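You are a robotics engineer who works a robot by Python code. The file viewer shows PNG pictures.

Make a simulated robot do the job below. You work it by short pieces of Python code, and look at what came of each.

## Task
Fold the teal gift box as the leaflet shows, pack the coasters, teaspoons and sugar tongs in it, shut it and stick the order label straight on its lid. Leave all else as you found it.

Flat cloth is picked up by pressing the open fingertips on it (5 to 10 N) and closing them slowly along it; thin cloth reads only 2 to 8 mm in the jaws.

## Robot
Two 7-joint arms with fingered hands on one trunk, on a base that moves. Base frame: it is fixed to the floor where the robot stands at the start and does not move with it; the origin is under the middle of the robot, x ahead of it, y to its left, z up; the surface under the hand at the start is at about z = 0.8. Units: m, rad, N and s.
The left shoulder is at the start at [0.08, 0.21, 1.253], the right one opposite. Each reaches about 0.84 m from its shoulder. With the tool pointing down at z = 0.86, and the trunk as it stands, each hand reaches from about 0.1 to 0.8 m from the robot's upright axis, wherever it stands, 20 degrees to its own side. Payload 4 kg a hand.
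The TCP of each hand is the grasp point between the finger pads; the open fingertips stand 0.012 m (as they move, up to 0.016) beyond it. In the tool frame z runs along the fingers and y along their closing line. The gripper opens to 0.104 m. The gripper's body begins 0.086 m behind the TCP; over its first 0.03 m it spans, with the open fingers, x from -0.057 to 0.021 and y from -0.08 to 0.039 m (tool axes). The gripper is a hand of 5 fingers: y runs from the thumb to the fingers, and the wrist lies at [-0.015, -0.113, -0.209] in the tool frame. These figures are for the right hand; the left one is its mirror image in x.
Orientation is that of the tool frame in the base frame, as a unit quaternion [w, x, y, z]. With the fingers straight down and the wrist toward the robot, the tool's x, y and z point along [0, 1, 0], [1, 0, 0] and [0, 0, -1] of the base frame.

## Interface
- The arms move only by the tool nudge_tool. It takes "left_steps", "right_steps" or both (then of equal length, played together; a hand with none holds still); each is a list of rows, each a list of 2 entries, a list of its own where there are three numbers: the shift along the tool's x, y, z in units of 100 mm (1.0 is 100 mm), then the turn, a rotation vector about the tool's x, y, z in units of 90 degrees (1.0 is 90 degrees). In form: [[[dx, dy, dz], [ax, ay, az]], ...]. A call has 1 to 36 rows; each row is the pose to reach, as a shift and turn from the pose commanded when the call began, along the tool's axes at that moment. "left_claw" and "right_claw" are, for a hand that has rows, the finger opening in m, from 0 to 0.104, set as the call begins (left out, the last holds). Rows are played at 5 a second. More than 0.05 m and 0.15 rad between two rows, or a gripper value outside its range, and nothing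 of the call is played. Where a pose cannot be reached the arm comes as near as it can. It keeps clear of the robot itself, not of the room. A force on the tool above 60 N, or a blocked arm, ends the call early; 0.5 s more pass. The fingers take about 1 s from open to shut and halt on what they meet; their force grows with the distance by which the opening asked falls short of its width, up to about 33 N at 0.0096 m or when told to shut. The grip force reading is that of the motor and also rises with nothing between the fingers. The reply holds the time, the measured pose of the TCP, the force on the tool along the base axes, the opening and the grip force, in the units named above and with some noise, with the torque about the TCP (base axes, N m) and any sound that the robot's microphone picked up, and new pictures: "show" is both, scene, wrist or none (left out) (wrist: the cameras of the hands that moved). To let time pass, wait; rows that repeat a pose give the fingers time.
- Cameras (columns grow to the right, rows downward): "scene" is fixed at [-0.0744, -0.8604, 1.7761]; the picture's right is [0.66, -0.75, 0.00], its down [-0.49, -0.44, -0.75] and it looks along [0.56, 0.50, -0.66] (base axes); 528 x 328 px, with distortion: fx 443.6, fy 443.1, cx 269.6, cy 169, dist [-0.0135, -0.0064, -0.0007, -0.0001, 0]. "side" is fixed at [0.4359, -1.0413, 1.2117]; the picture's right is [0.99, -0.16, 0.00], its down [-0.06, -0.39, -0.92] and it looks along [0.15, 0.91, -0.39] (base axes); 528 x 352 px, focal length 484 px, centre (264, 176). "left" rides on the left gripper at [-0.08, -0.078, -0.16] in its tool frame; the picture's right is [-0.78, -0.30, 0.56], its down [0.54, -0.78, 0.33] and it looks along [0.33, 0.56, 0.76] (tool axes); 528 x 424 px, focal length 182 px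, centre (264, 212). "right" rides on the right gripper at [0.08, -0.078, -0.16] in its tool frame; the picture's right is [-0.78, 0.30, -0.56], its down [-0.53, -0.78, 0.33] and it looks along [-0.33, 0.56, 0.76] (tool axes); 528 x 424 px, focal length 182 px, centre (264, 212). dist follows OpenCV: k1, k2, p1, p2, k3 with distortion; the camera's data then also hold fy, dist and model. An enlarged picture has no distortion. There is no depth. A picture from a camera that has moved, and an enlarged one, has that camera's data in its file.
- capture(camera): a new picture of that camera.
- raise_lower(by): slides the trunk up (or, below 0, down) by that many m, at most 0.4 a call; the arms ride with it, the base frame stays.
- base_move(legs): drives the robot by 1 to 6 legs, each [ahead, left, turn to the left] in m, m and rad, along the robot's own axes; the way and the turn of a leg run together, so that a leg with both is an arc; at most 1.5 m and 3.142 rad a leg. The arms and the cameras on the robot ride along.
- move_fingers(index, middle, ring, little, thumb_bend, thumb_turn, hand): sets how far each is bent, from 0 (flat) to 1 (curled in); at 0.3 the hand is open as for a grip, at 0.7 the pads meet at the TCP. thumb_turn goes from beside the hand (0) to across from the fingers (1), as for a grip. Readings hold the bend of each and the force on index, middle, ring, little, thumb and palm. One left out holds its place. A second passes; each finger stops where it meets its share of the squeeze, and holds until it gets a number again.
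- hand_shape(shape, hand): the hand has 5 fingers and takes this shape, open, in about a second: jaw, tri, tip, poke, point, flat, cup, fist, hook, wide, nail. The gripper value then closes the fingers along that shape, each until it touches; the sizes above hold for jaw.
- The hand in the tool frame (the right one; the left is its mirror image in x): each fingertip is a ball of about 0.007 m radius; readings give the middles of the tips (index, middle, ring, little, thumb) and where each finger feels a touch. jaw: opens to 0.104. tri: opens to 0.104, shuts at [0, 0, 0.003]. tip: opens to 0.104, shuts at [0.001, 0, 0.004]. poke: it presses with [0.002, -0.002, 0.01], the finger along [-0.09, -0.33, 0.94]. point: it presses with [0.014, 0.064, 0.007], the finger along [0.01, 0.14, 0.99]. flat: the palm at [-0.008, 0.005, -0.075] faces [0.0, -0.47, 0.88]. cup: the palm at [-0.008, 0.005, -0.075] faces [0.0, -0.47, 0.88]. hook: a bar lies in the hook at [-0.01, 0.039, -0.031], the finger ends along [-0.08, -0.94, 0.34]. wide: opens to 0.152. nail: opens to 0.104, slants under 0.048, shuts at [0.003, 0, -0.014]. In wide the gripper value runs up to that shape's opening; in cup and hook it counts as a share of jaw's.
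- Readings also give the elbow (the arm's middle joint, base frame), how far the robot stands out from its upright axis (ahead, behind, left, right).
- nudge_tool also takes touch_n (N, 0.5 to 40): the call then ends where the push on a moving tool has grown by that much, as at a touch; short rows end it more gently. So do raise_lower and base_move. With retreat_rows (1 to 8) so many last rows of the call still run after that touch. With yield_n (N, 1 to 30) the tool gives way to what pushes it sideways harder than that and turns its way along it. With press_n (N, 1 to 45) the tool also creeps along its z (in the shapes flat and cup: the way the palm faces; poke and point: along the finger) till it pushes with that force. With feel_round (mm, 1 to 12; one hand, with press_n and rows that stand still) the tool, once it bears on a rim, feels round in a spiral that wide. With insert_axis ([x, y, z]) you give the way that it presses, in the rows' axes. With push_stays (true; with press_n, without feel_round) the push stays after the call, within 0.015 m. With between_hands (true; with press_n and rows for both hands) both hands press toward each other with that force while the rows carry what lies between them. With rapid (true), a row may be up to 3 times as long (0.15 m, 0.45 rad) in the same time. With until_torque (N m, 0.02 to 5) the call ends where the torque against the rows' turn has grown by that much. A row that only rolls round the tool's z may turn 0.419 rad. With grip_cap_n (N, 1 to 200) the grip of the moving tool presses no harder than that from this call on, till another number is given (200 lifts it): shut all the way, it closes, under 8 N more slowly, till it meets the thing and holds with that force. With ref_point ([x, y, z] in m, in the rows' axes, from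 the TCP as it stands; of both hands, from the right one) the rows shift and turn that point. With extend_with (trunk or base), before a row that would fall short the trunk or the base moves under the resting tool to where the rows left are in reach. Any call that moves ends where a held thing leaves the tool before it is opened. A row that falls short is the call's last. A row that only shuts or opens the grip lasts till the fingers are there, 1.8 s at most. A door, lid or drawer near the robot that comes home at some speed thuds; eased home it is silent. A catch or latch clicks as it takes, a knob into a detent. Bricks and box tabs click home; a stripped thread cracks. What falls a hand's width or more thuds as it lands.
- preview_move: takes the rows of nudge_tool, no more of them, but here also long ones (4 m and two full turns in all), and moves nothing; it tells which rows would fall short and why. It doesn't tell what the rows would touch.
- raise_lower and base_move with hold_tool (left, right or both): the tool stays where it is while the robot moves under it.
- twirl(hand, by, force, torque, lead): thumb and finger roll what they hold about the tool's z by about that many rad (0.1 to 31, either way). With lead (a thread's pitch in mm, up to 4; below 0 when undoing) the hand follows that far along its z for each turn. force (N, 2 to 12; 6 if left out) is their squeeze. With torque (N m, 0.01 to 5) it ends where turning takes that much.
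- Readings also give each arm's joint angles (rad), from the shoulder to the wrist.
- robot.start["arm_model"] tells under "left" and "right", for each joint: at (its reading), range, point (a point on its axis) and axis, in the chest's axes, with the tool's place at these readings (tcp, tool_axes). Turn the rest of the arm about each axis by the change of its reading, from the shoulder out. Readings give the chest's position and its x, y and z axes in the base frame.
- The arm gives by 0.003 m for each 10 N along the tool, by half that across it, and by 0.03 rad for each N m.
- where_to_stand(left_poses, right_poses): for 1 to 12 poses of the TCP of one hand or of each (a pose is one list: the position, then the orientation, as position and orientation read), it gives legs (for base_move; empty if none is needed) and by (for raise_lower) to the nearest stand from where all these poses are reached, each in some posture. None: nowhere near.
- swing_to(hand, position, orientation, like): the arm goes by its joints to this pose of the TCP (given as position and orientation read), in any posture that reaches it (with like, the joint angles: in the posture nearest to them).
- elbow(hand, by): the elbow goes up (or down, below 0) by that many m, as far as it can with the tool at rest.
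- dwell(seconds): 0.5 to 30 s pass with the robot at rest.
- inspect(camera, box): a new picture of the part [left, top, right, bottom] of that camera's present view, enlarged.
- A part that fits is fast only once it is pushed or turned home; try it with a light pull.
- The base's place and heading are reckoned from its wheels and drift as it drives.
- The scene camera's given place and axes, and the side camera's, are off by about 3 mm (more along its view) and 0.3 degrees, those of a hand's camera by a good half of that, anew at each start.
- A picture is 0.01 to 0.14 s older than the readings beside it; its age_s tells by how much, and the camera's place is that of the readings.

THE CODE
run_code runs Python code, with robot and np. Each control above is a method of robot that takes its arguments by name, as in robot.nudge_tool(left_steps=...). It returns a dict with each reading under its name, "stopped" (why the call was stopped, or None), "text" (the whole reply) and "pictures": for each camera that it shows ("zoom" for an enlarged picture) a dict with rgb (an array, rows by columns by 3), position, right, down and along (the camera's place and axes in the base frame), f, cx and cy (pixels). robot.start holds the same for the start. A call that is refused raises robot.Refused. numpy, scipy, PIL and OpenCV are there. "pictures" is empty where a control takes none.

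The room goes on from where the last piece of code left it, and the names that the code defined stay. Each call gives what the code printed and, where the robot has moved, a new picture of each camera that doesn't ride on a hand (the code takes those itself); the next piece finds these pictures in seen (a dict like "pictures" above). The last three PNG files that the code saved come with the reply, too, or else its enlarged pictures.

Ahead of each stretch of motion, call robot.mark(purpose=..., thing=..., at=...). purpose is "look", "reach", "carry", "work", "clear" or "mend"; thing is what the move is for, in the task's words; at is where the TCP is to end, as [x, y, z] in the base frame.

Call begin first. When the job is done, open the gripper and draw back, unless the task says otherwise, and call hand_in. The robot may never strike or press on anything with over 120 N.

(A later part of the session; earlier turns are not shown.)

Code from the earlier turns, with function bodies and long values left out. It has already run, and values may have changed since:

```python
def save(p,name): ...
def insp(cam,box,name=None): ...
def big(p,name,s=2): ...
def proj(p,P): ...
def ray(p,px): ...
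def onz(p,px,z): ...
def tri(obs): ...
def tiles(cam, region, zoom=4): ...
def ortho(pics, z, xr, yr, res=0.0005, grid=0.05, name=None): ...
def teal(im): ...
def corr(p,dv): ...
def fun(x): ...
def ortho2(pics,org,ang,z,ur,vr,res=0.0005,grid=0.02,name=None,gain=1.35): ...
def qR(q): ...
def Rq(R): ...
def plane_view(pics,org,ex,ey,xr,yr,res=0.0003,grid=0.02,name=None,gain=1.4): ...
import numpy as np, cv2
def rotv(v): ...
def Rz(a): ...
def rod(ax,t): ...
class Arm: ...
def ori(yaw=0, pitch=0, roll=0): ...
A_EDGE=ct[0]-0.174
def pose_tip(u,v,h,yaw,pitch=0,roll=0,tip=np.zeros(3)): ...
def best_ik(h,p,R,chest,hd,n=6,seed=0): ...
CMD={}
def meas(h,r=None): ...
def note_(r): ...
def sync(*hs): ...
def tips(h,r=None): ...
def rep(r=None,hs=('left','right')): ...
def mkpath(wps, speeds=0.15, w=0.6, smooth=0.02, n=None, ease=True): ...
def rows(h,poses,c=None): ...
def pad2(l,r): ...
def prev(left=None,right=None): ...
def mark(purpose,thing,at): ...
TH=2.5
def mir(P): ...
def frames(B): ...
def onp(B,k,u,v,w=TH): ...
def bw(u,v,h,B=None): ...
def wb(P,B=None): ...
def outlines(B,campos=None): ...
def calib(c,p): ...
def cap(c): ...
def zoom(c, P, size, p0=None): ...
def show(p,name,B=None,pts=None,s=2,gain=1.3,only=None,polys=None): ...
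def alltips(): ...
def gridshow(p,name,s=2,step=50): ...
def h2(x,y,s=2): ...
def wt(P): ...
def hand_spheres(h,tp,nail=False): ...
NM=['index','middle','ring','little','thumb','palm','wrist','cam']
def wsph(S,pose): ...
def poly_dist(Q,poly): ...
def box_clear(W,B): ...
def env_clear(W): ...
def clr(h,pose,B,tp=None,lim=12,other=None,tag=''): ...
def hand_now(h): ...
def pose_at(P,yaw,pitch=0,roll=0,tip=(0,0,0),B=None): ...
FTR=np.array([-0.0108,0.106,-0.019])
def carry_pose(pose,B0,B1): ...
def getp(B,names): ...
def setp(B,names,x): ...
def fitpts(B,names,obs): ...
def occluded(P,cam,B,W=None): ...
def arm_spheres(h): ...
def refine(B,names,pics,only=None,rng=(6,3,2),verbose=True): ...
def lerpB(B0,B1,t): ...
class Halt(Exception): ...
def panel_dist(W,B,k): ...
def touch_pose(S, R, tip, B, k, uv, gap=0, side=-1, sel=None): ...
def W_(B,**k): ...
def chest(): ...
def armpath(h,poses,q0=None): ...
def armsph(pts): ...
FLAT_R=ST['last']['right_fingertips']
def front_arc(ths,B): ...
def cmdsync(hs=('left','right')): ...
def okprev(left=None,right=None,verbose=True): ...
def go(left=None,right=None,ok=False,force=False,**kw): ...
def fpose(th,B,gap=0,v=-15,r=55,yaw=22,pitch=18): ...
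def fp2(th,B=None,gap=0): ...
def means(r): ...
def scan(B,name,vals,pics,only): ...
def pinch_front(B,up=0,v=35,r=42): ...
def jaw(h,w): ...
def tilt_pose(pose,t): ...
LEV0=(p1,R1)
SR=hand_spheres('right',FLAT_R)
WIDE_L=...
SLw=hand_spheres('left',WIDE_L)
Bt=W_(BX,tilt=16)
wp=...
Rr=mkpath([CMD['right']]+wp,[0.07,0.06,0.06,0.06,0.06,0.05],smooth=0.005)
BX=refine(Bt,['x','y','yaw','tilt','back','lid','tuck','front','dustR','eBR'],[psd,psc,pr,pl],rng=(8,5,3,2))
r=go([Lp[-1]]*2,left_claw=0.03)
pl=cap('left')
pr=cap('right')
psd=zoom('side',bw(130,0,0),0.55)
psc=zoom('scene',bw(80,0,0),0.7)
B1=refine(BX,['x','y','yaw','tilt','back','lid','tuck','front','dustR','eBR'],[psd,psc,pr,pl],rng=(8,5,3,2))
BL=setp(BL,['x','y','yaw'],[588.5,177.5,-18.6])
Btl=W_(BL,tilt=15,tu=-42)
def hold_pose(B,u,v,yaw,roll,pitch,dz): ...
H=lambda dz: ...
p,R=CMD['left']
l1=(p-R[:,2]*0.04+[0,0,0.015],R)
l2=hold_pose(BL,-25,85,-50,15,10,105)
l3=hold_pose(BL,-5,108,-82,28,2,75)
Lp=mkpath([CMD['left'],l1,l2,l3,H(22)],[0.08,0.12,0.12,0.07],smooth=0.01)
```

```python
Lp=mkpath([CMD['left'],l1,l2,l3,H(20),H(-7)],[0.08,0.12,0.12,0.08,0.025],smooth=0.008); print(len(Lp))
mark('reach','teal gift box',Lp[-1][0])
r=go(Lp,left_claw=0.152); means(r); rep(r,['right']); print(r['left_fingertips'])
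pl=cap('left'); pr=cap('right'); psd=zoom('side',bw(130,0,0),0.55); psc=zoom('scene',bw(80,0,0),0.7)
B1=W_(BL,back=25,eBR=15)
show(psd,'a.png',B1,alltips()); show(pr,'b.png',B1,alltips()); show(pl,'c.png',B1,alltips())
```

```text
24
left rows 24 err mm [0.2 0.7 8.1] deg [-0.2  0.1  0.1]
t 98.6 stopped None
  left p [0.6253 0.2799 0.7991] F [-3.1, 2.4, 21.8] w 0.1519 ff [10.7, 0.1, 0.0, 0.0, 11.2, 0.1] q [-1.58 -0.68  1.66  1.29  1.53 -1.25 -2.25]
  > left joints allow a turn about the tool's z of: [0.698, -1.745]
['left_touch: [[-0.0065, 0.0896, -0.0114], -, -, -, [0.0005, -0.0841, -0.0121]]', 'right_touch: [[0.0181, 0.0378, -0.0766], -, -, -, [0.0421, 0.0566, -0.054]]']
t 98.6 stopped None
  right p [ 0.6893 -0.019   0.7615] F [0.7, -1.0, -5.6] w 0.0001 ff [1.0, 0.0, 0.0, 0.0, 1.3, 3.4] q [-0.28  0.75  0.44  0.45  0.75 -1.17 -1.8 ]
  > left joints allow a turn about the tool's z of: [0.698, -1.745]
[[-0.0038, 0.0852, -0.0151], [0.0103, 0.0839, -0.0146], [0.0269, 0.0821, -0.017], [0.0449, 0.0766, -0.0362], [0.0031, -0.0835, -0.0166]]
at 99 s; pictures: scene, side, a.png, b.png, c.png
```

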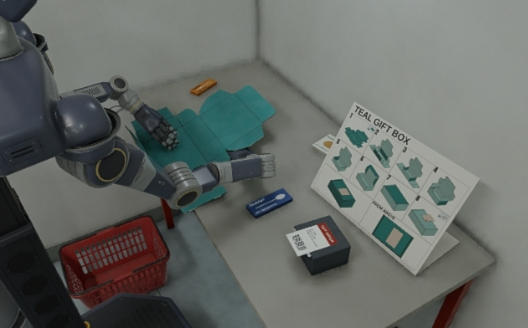

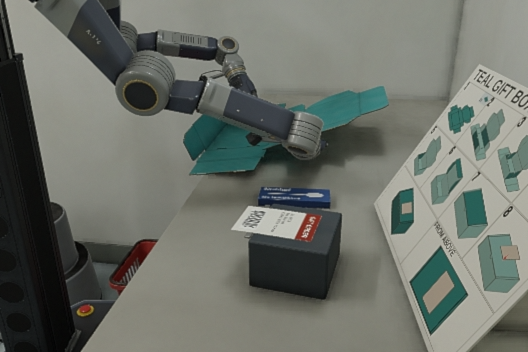

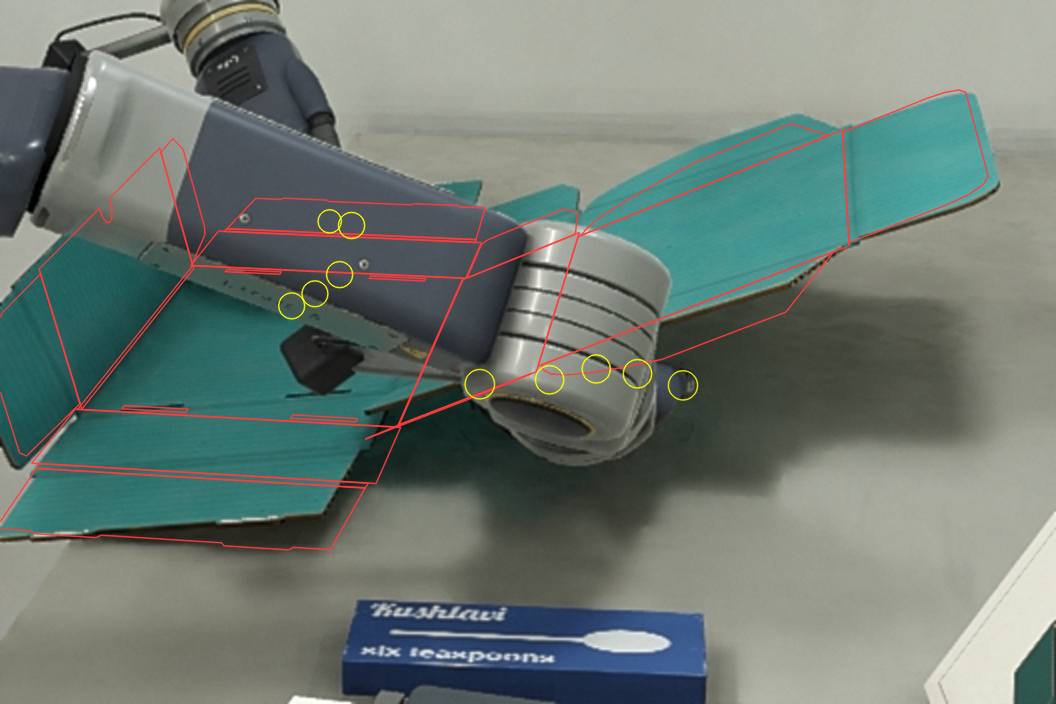

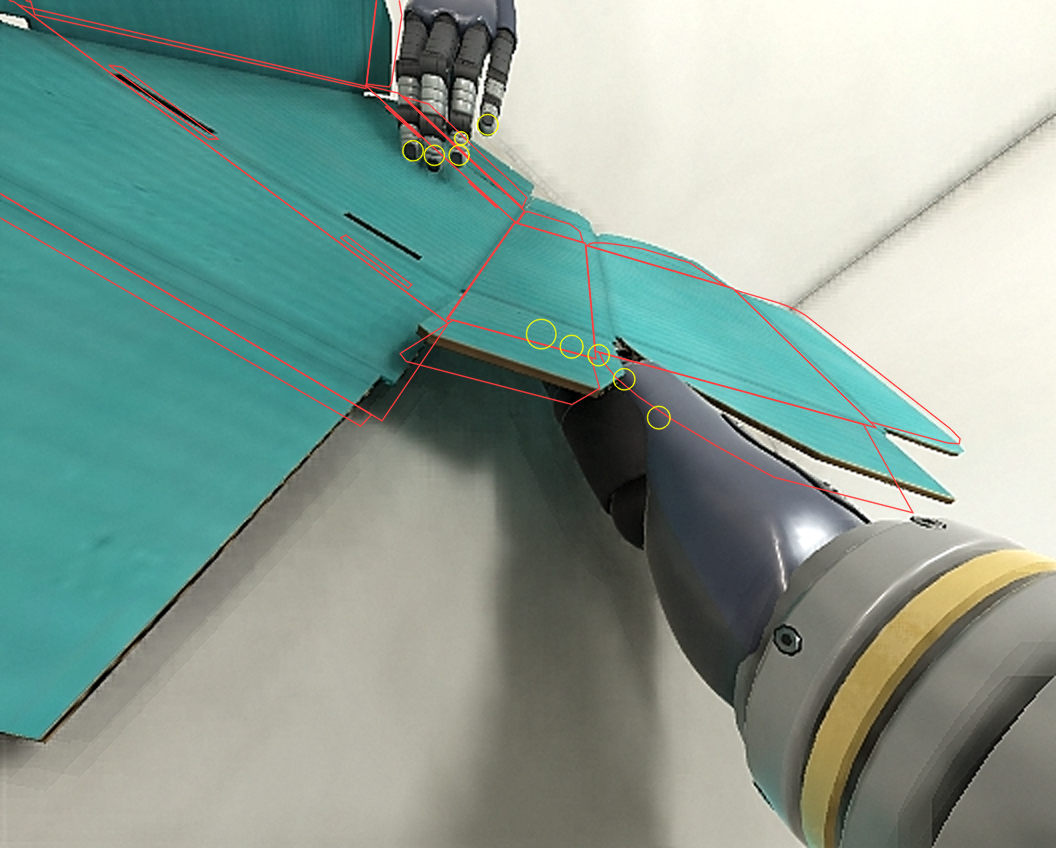

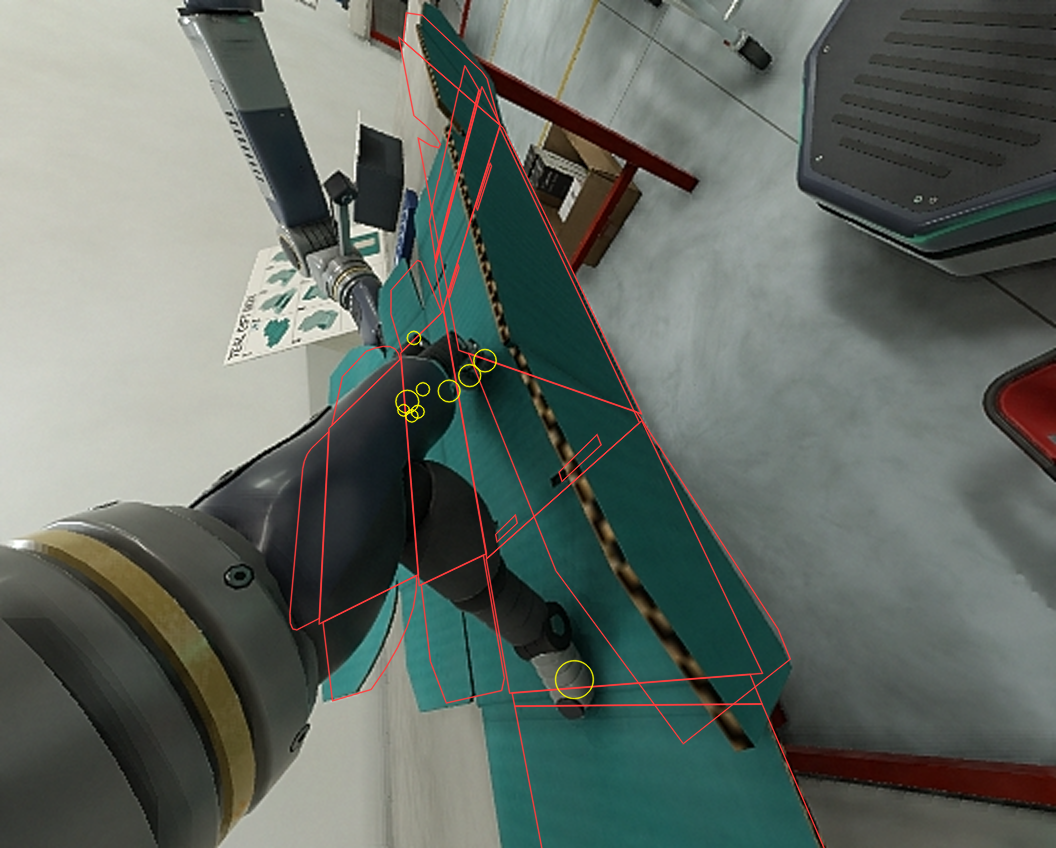

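```python
B1=fitpts(W_(BL,tilt=7,tu=-42,back=17,dustR=15,eBR=10),['x','y','yaw','tilt','back','lid'],[(pr,'base',(42,-116.6,TH),h2(383,236)),(pr,'base',(-42,-116.6,TH),h2(166,103)),(psd,'innerR',(73.5,-274,TH),h2(323,512)),(pr,'innerR',(73.5,-274,TH),h2(43,740)),(psd,'lid',(307,-112,TH),h2(852,243)),(psd,'lid',(307,112,TH),h2(850,125)),(pr,'lid',(307,-112,TH),h2(886,431)),(psd,'innerL',(73.5,274,TH),h2(481,181))])
B1=refine(B1,['x','y','yaw','tilt','back','lid','tuck','front','dustR','eBR','sideR','sideL'],[psd,psc,pr,pl],rng=(8,5,3,2))
print(wt(B1['org'])-[A_EDGE,0,0]); print(np.round(wb(tips('left'),B1))); print(np.round(wb(tips('right'),B1))); print(np.round(wt(np.array(r['left_elbow'])),3))
show(psd,'a.png',B1,alltips()); show(pr,'b.png',B1,alltips())
```

```text
fit {'x': np.float64(588.5), 'y': np.float64(177.2), 'yaw': np.float64(-18.9), 'tilt': np.float64(8.5), 'back': np.float64(0.8), 'lid': np.float64(17.0)} res [ 0.9 -0.4 -1.3 -0.6 -0.2  0.1  0.1  0.1  1.2 -0.7 -0.6  0.7 -0.6 -1.
  1.9  0.1]
refine {'x': 588.2, 'y': 178.6, 'yaw': -18.8, 'tilt': 8.7, 'back': 12.3, 'lid': -0.0, 'tuck': -1.2, 'front': 79.3, 'dustR': 7.0, 'eBR': 10.2, 'sideR': -0.1, 'sideL': -0.1} n 1281 med 0.29
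[0.04061318 0.3547     0.7996    ]
[[ -0.  22.  13.]
 [ 12.  25.  20.]
 [ 25.  28.  30.]
 [ 30.  35.  56.]
 [-11. 191.  13.]]
[[ 148.  -74.   13.]
 [ 170.  -60.   15.]
 [ 191.  -69.   17.]
 [ 214.  -94.   21.]
 [ 119. -117.   24.]]
[0.123 0.476 1.019]
at 99 s; pictures: a.png, b.png
```

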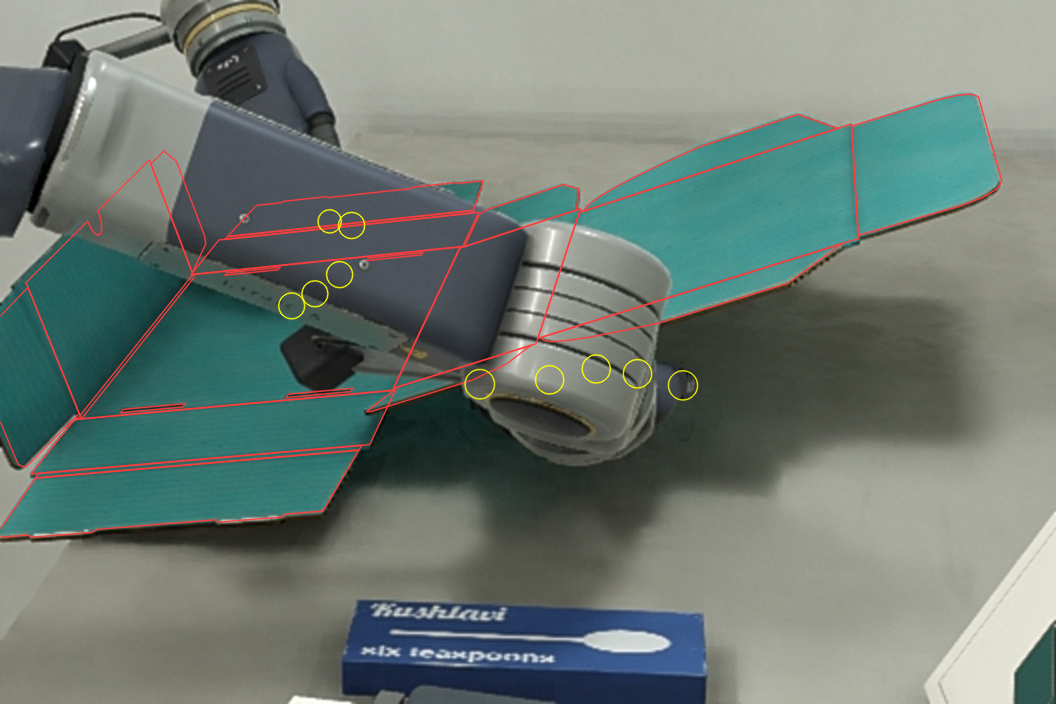

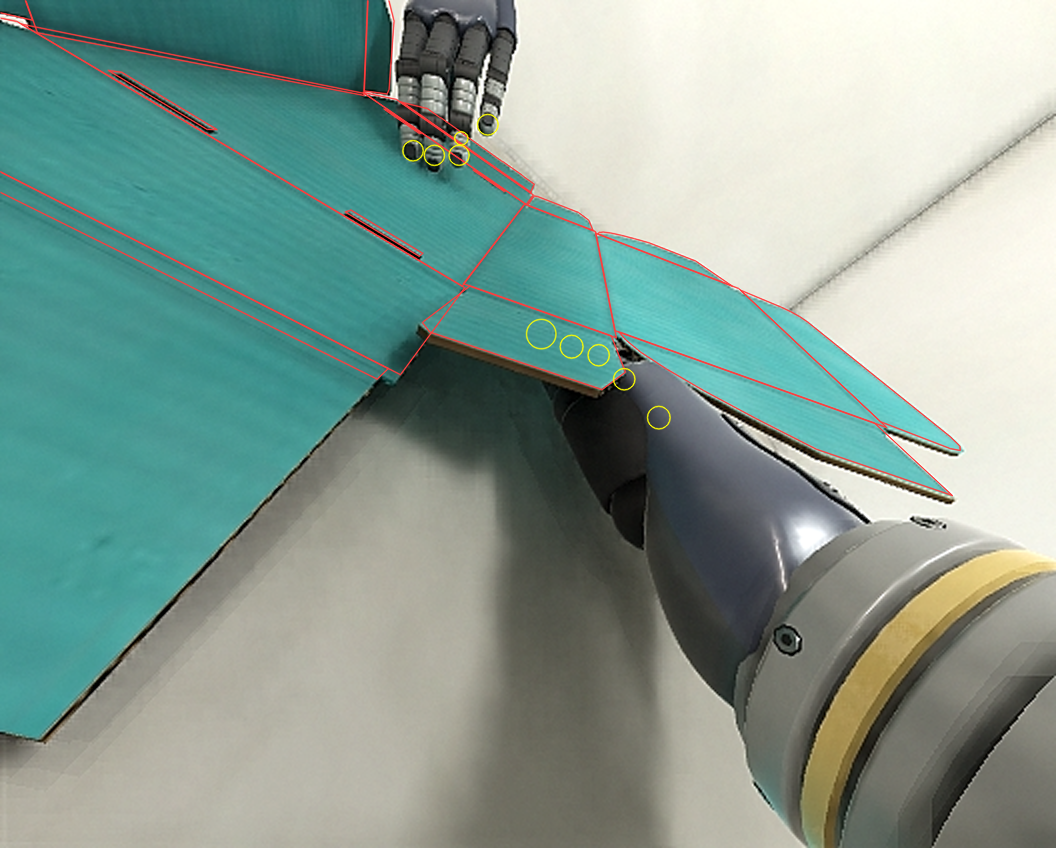

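```python
BL=setp(BL,['x','y','yaw'],[588.2,178.6,-18.8]); BL['front']=78
THR=np.array(FLAT_R[4])
def touch_multi(S,R,tip,B,ks,uv,gap=0,side=-1):
    Rp,t=frames(B)[ks[0]]; n=Rp[:,2]*side; P=t+Rp@np.array([uv[0],uv[1],TH/2])/1000; s=0.09
    for i in range(40):
        pose=(P+n*s-R@np.array(tip),R); W=wsph(S,pose); d,f,L=min((panel_dist(W,B,k) for k in ks),key=lambda x:x[0])
        if abs(d-gap)<0.1 or s<-0.02: break
        s-=(d-gap)/1000*0.9
    return pose,NM[f],np.round(L[:2])
def bpose(th,B,gap=0):
    R=ori(B['yaw']+np.interp(th,[30,60,100],[90,92,99]),np.interp(th,[30,70,125],[19,17,14]),np.interp(th,[60,125],[0,5]))
    return touch_multi(SR,R,THR,W_(B,back=th),['back','lid'],(79.3+np.interp(th,[30,60,90],[48,55,60]),np.interp(th,[30,80],[-108,-95])),gap)
ths=[35,45,55,65,80,95,110,125]
arc=[]
WLh=wsph(SLw,H(0))
for th in ths:
    pose,f,L=bpose(th,BL); arc.append(pose); clr('right',pose,W_(BL,back=th),tp=FLAT_R,lim=8,tag='%d %s %s %s|'%(th,f,L,np.round(wb(pose[0]+pose[1]@FTR,BL))))
for th in (115,120,125): clr('left',H(0),W_(BL,back=th),tp=WIDE_L,lim=9,tag=str(th))
Rr=mkpath([CMD['right']]+arc,0.05,smooth=0.004); print(len(Rr),okprev([H(-15)],Rr))
```

```text
35 thumb [ 128. -107.] [175. -51.  11.]| dustR:palm -3 back:thumb 0 eBR:thumb 1 lid:index 2 table:index 3
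45 thumb [ 131. -104.] [171. -48.  20.]| back:thumb 0 dustR:palm 1 eBR:thumb 2 lid:index 8
55 thumb [ 133. -101.] [166. -45.  28.]| back:thumb 0 eBR:thumb 4 dustR:palm 8
65 thumb [135. -99.] [158. -41.  35.]| back:thumb 0 eBR:thumb 6
80 thumb [138. -95.] [142. -35.  43.]| back:thumb 0
95 thumb [139. -95.] [123. -33.  45.]| back:thumb 0 lid:thumb 8
110 thumb [139. -95.] [106. -32.  42.]| back:thumb 0 lid:thumb 8
125 thumb [139. -95.] [ 90. -33.  35.]| back:thumb 0 lid:thumb 8
115 sideL:thumb 0 base:index 1 stripL:thumb 2 table:thumb 3 innerL:thumb 7
120 sideL:thumb 0 base:index 1 stripL:thumb 2 table:thumb 3 lid:palm 4 dustL:palm 7 innerL:thumb 7 back:little 7
125 lid:palm -6 dustL:palm -4 sideL:thumb 0 base:index 1 back:little 1 stripL:thumb 2 table:thumb 3 innerL:thumb 7
13 True
at 99 s; pictures: scene, side
```

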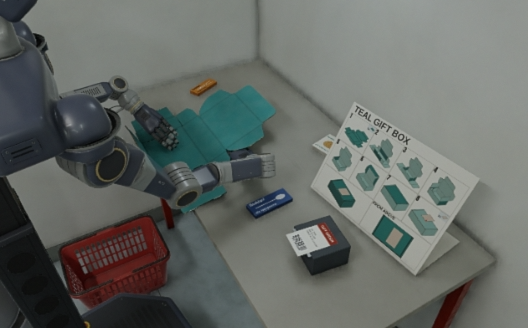

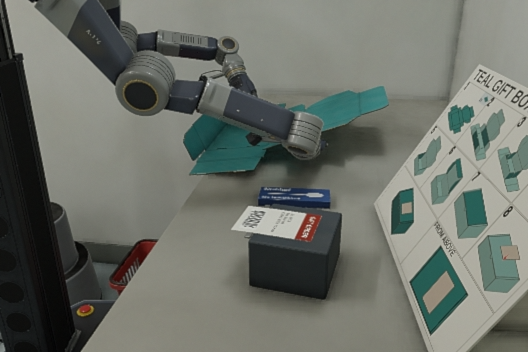

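```python
arc=[bpose(th,BL)[0] for th in (47,55,65,80,92,104)]
Rr=[CMD['right']]*2+mkpath([CMD['right']]+arc,0.04,smooth=0.003)
Lp=[H(-10),H(-13),H(-15)]
print(len(Rr))
mark('work','teal gift box',arc[-1][0])
r=go(Lp,Rr); means(r); print(r['right_fingertips'])
pl=cap('left'); pr=cap('right'); psd=zoom('side',bw(50,0,120),0.6); psc=zoom('scene',bw(30,0,100),0.7)
B1=W_(BL,back=100)
show(psd,'a.png',B1,alltips()); show(pr,'b.png',B1,alltips()); show(psc,'c.png',B1,alltips())
```

```text
13
left rows 13 err mm [-1.8 -2.2 13. ] deg [-0.2  0.3 -0.9]
right rows 13 err mm [ 0.2 -0.6  3.3] deg [ 0.3  0.3 -0.6]
t 101.8 stopped None
  left p [0.6233 0.278  0.796 ] F [-3.5, -0.3, 30.2] w 0.1519 ff [15.1, 0.0, 0.0, 0.0, 15.0, 0.0] q [-1.6  -0.68  1.66  1.26  1.54 -1.26 -2.27]
  right p [0.6561 0.017  0.8015] F [4.2, 0.7, 0.7] w 0.0001 ff [0.1, 0.1, 0.1, 0.0, 3.6, 0.1] q [-0.38  0.74  0.36  0.64  0.69 -1.35 -1.61]
  > left joints allow a turn about the tool's z of: [0.698, -1.745]
  > right joints allow a turn about the tool's z of: [3.142, -0.349]
['left_touch: [[-0.0107, 0.0888, -0.011], -, -, -, [-0.0024, -0.0843, -0.0114]]', 'right_touch: [-, -, -, -, [0.0474, 0.062, -0.0462]]']
[[0.0106, 0.0962, -0.0239], [-0.0112, 0.1065, -0.0194], [-0.032, 0.0983, -0.0242], [-0.0549, 0.0765, -0.0358], [0.039, 0.0569, -0.0481]]
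at 102 s; pictures: scene, side, a.png, b.png, c.png
```

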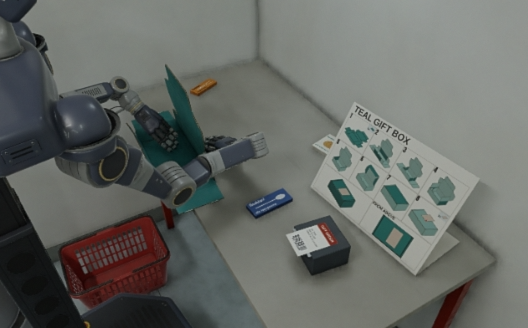

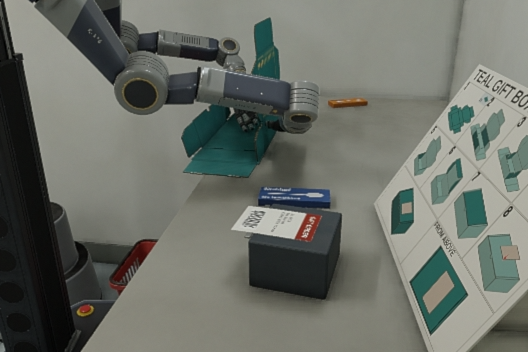

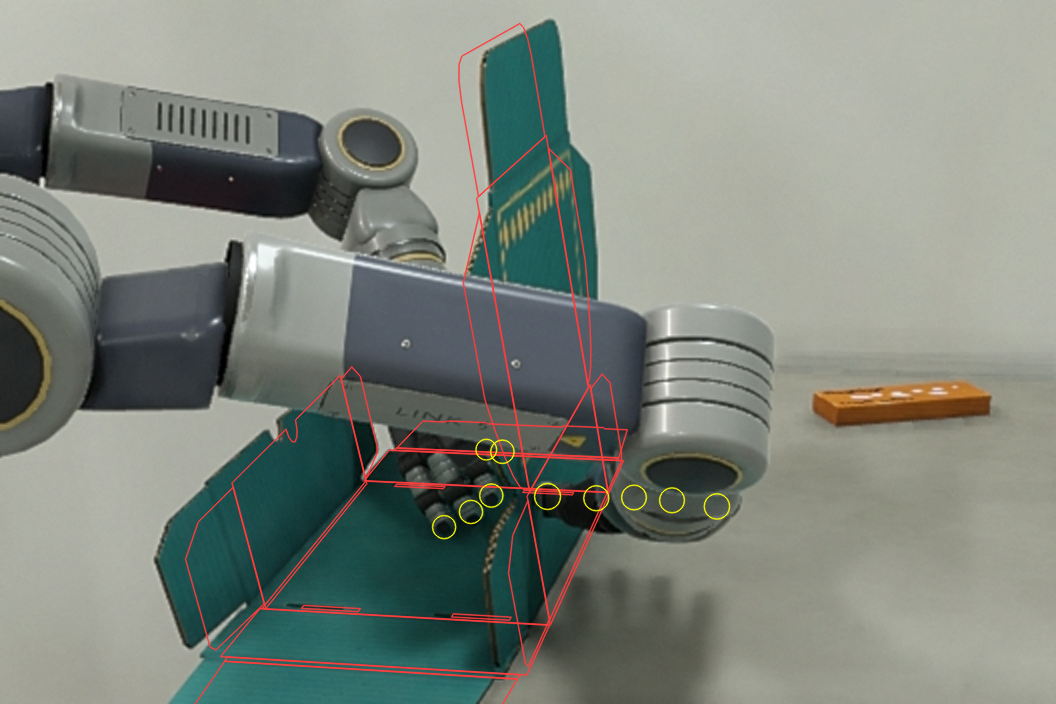

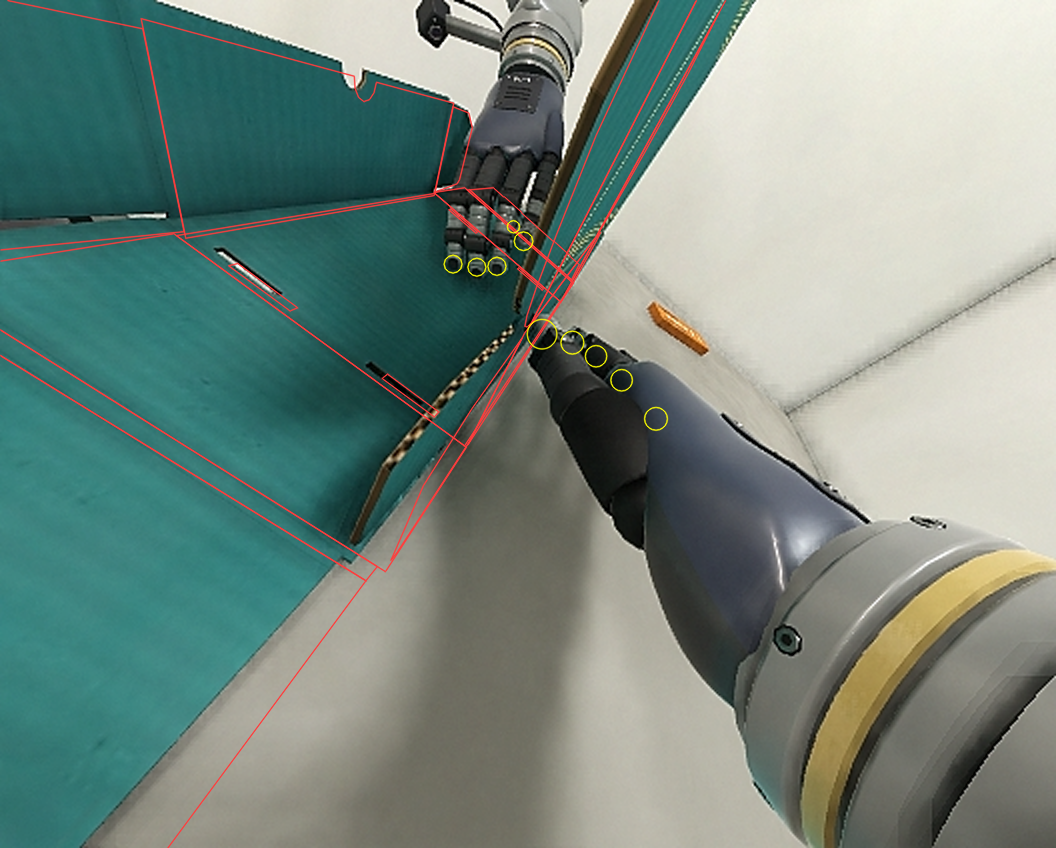

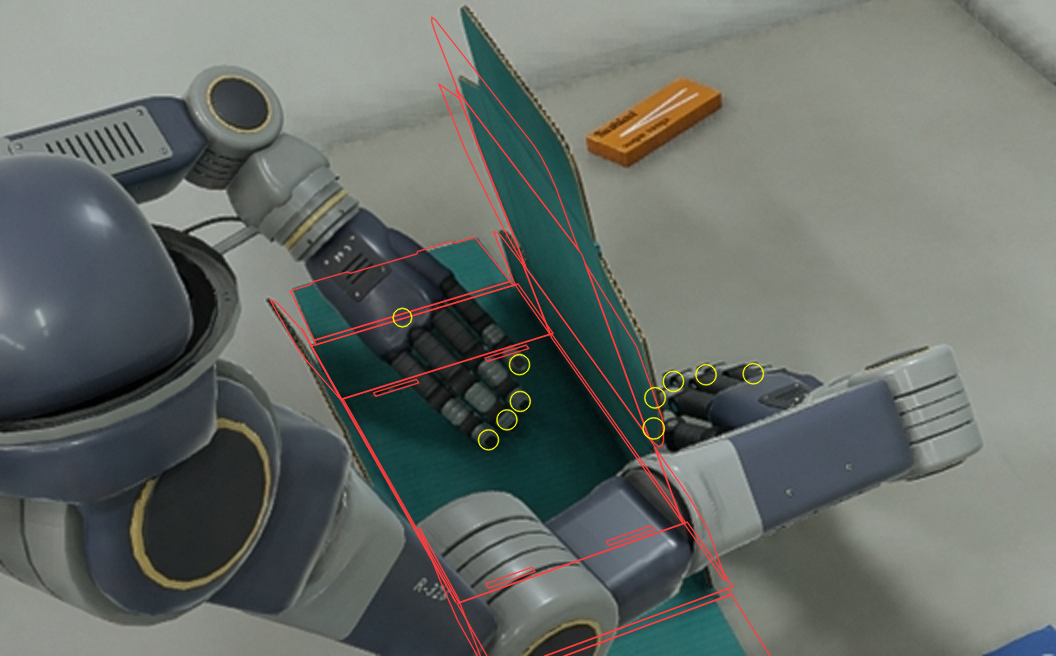

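```python
B1=fitpts(W_(BL,back=95),['x','y','yaw'],[(pr,'base',(42,-116.6,TH),h2(402,390)),(pr,'base',(-42,-116.6,TH),h2(250,271)),(psc,'innerL',(73.5,274,TH),h2(478,238)),(psc,'innerL',(-73.5,274,TH),h2(293,291))])
B1=scan(B1,'back',np.arange(85,105,1.),[psd,psc,pr],['lid','tuck','dustR','dustL'])
B1=refine(B1,['x','y','yaw','back','lid','tuck','front','dustR','eBR','eFR'],[psd,psc,pr,pl],rng=(8,5,3,2))
print(wt(B1['org'])-[A_EDGE,0,0]); print(np.round(wb(tips('left'),B1))); print(np.round(wb(tips('right'),B1)))
for th in (115,120,125): clr('left',meas('left'),W_(B1,back=th),lim=9,tag=str(th))
show(psd,'a.png',B1,alltips()); show(pr,'b.png',B1,alltips())
```

```text
fit {'x': np.float64(584.0), 'y': np.float64(179.8), 'yaw': np.float64(-20.2)} res [-2.1 -1.1  0.7  2.7 -0.2 -0.4 -0.5 -1.3]
scan back 96.0 15.7 median 9.2
refine {'x': 583.1, 'y': 181.4, 'yaw': -20.5, 'back': 94.6, 'lid': 1.3, 'tuck': 0.6, 'front': 76.8, 'dustR': 2.0, 'eBR': 2.3, 'eFR': -4.8} n 1372 med 0.29
[0.03497448 0.35572652 0.7996    ]
[[ -1.  19.   7.]
 [ 15.  23.  17.]
 [ 27.  25.  27.]
 [ 32.  32.  53.]
 [-12. 189.   8.]]
[[102. -45.  51.]
 [121. -30.  48.]
 [143. -35.  49.]
 [171. -54.  53.]
 [ 83. -94.  66.]]
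115 base:index -2 sideL:thumb -2 table:index 0 stripL:thumb 2 innerL:thumb 7
120 base:index -2 sideL:thumb -2 table:index 0 stripL:thumb 2 lid:palm 3 dustL:palm 6 back:little 7 innerL:thumb 7
125 lid:palm -7 dustL:wrist -6 base:index -2 sideL:thumb -2 back:little 0 table:index 0 stripL:thumb 2 innerL:thumb 7
at 102 s; pictures: a.png, b.png
```

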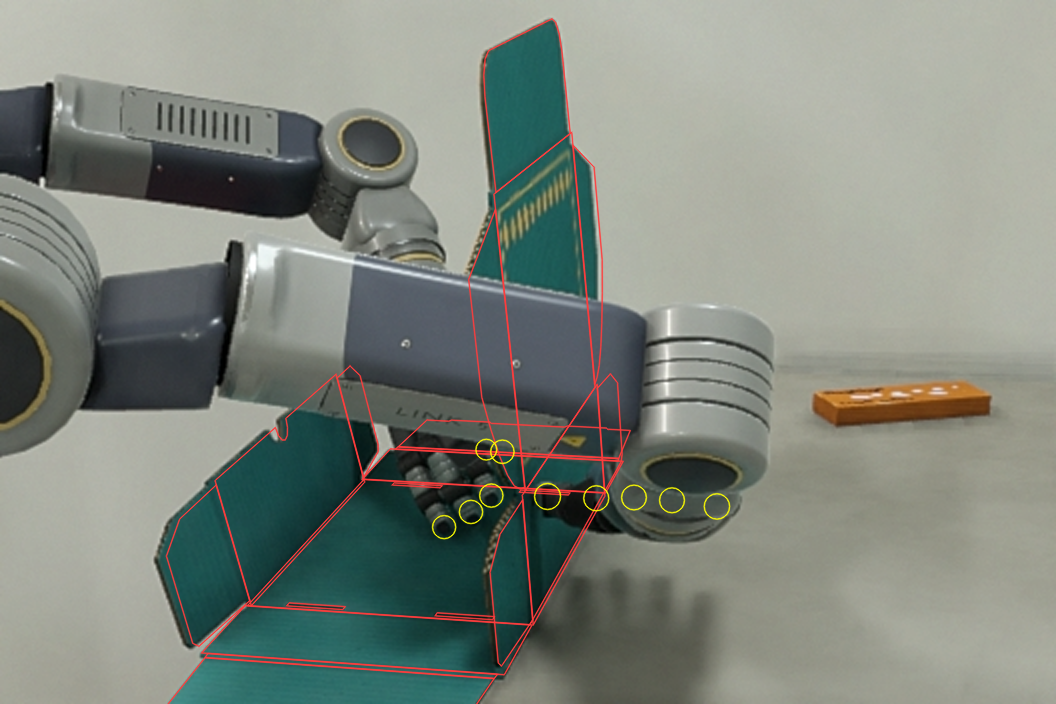

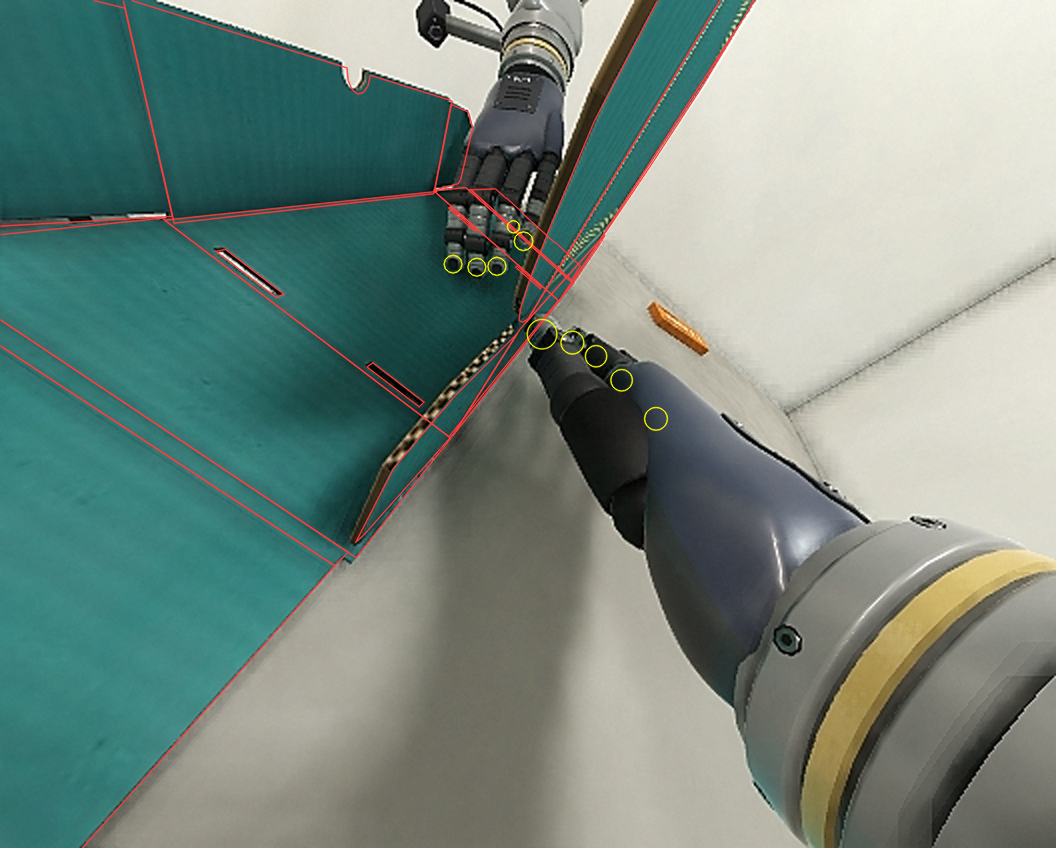

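```python
BL=W_(B1,lid=0,tuck=0,dustR=0,eBR=0)
def bpose2(th,B,r,gap=0,v=-94):
    R=ori(B['yaw']+np.interp(th,[50,100],[94,100]),np.interp(th,[30,70,125],[19,17,14]),np.interp(th,[60,125],[0,5]))
    return touch_multi(SR,R,THR,W_(B,back=th),['back','lid'],(79.3+r,v),gap)[0]
arc=[bpose2(106,BL,61),bpose2(116,BL,58),bpose2(126,BL,55)]
Rr=mkpath([CMD['right']]+arc,0.04,smooth=0.003)
mark('work','teal gift box',arc[-1][0])
r=go(None,Rr); means(r); rep(r,['left'])
pl=cap('left'); pr=cap('right'); psd=zoom('side',bw(0,0,120),0.6); psc=zoom('scene',bw(0,0,100),0.7)
B1=scan(BL,'back',np.arange(105,130,1.),[psd,psc,pr],['lid','tuck','dustR','dustL'])
B1=refine(B1,['x','y','yaw','back','lid','tuck','front','dustR','eBR','eFR'],[psd,psc,pr,pl],rng=(8,5,3,2))
print(wt(B1['org'])-[A_EDGE,0,0]); clr('left',meas('left'),B1,lim=15)
show(psd,'a.png',B1,alltips()); show(pr,'b.png',B1,alltips())
```

```text
right rows 6 err mm [-0.2 -0.4  3. ] deg [ 0.8  0.1 -0.2]
t 103.6 stopped None
  right p [0.6276 0.0254 0.7902] F [0.6, -1.5, 1.8] w 0.0001 ff [0.1, 0.0, 0.0, 0.1, 3.0, 0.0] q [-0.45  0.65  0.41  0.76  0.68 -1.37 -1.56]
  > right joints allow a turn about the tool's z of: [3.142, -0.524]
['left_touch: [[-0.0088, 0.088, -0.0103], -, -, -, [-0.0004, -0.0848, -0.0119]]', 'right_touch: [-, -, -, -, [0.0449, 0.0607, -0.0407]]']
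t 103.6 stopped None
  left p [0.6239 0.2777 0.7969] F [-4.0, -0.6, 28.0] w 0.1517 ff [15.2, 0.0, 0.0, 0.1, 13.0, 0.1] q [-1.6  -0.68  1.66  1.26  1.55 -1.26 -2.28]
  > right joints allow a turn about the tool's z of: [3.142, -0.524]
scan back 124.0 18.4 median 8.9
refine {'x': 583.3, 'y': 180.7, 'yaw': -20.4, 'back': 125.1, 'lid': -1.0, 'tuck': 0.2, 'front': 75.8, 'dustR': 0.2, 'eBR': 1.0, 'eFR': -7.1} n 1306 med 0.28
[0.03535957 0.35512216 0.7996    ]
 lid:palm -6 dustL:palm -3 base:index -0 back:little -0 sideL:thumb 0 table:index 2 stripL:thumb 3 innerL:thumb 8
at 104 s; pictures: scene, side, a.png, b.png
```

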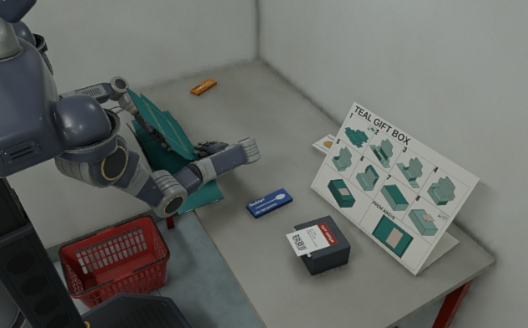

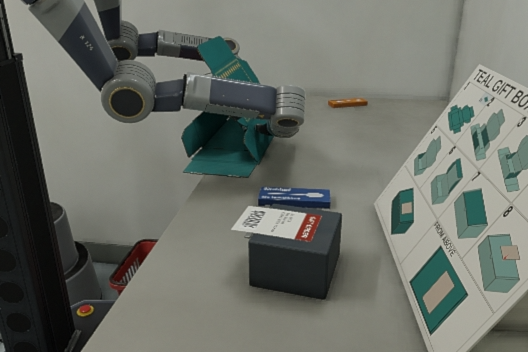

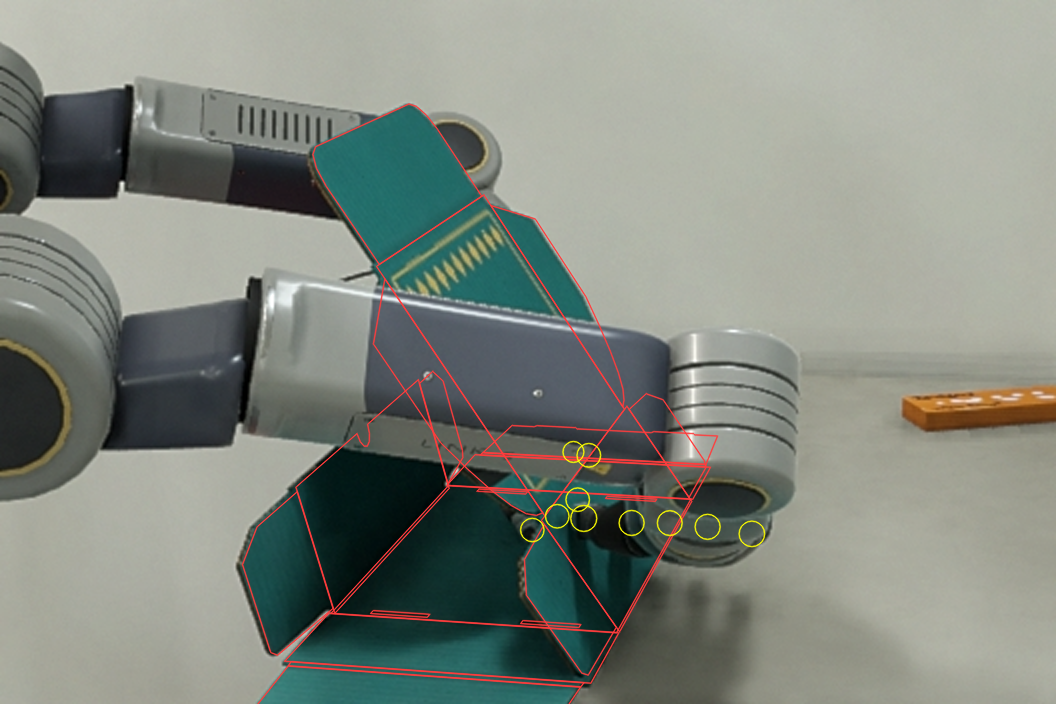

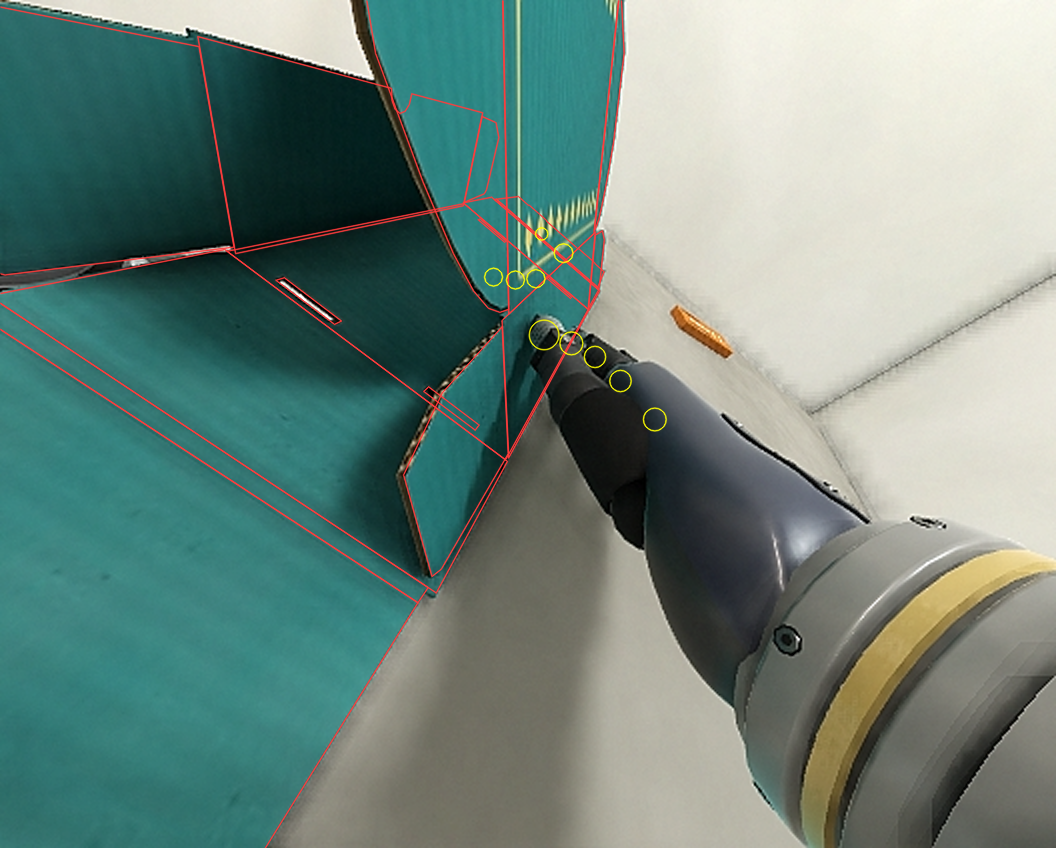

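```python
BL=W_(B1,lid=0,tuck=0,dustR=0,eBR=0)
arc=[bpose2(108,BL,56),bpose2(90,BL,56),bpose2(72,BL,56),bpose2(56,BL,55,3)]
clr('right',arc[-1],W_(BL,back=56),tp=FLAT_R,lim=10)
Rr=mkpath([CMD['right']]+arc,0.07,smooth=0.003)
mark('clear','teal gift box',arc[-1][0])
r=go(None,Rr); means(r)
pl=cap('left'); pr=cap('right'); psd=zoom('side',bw(80,0,120),0.6); psc=zoom('scene',bw(50,0,100),0.7)
B1=scan(BL,'back',np.arange(45,85,1.),[psd,psc,pr],['lid','tuck','dustR','dustL'])
B1=refine(B1,['x','y','yaw','back','lid','tuck','front','dustR','eBR','eFR'],[psd,psc,pr,pl],rng=(8,5,3,2))
print(wt(B1['org'])-[A_EDGE,0,0])
show(psd,'a.png',B1,alltips()); show(pr,'b.png',B1,alltips())
```

```text
back:thumb 3 eBR:thumb 10
right rows 7 err mm [-0.2 -0.8 -0.9] deg [-0.   0.3  0.3]
t 106.1 stopped None
  right p [0.6899 0.001  0.7767] F [0.5, -0.5, -0.9] w 0.0001 ff [0.0, 0.0, 0.0, 0.0, 0.8, 0.0] q [-0.33  0.78  0.44  0.46  0.7  -1.19 -1.74]
  > right joints allow a turn about the tool's z of: [2.967, -0.175]
['left_touch: [[-0.0098, 0.0877, -0.0099], -, -, -, [-0.0009, -0.0858, -0.0118]]', 'right_touch: [-, -, -, -, [0.0501, 0.0621, -0.0478]]']
scan back 56.0 15.6 median 3.7
refine {'x': 583.6, 'y': 181.1, 'yaw': -20.5, 'back': 56.2, 'lid': -0.6, 'tuck': -0.2, 'front': 75.5, 'dustR': 0.7, 'eBR': -0.0, 'eFR': -7.2} n 1306 med 0.27
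[0.03546004 0.35560746 0.7996    ]
at 106 s; pictures: scene, side, a.png, b.png
```

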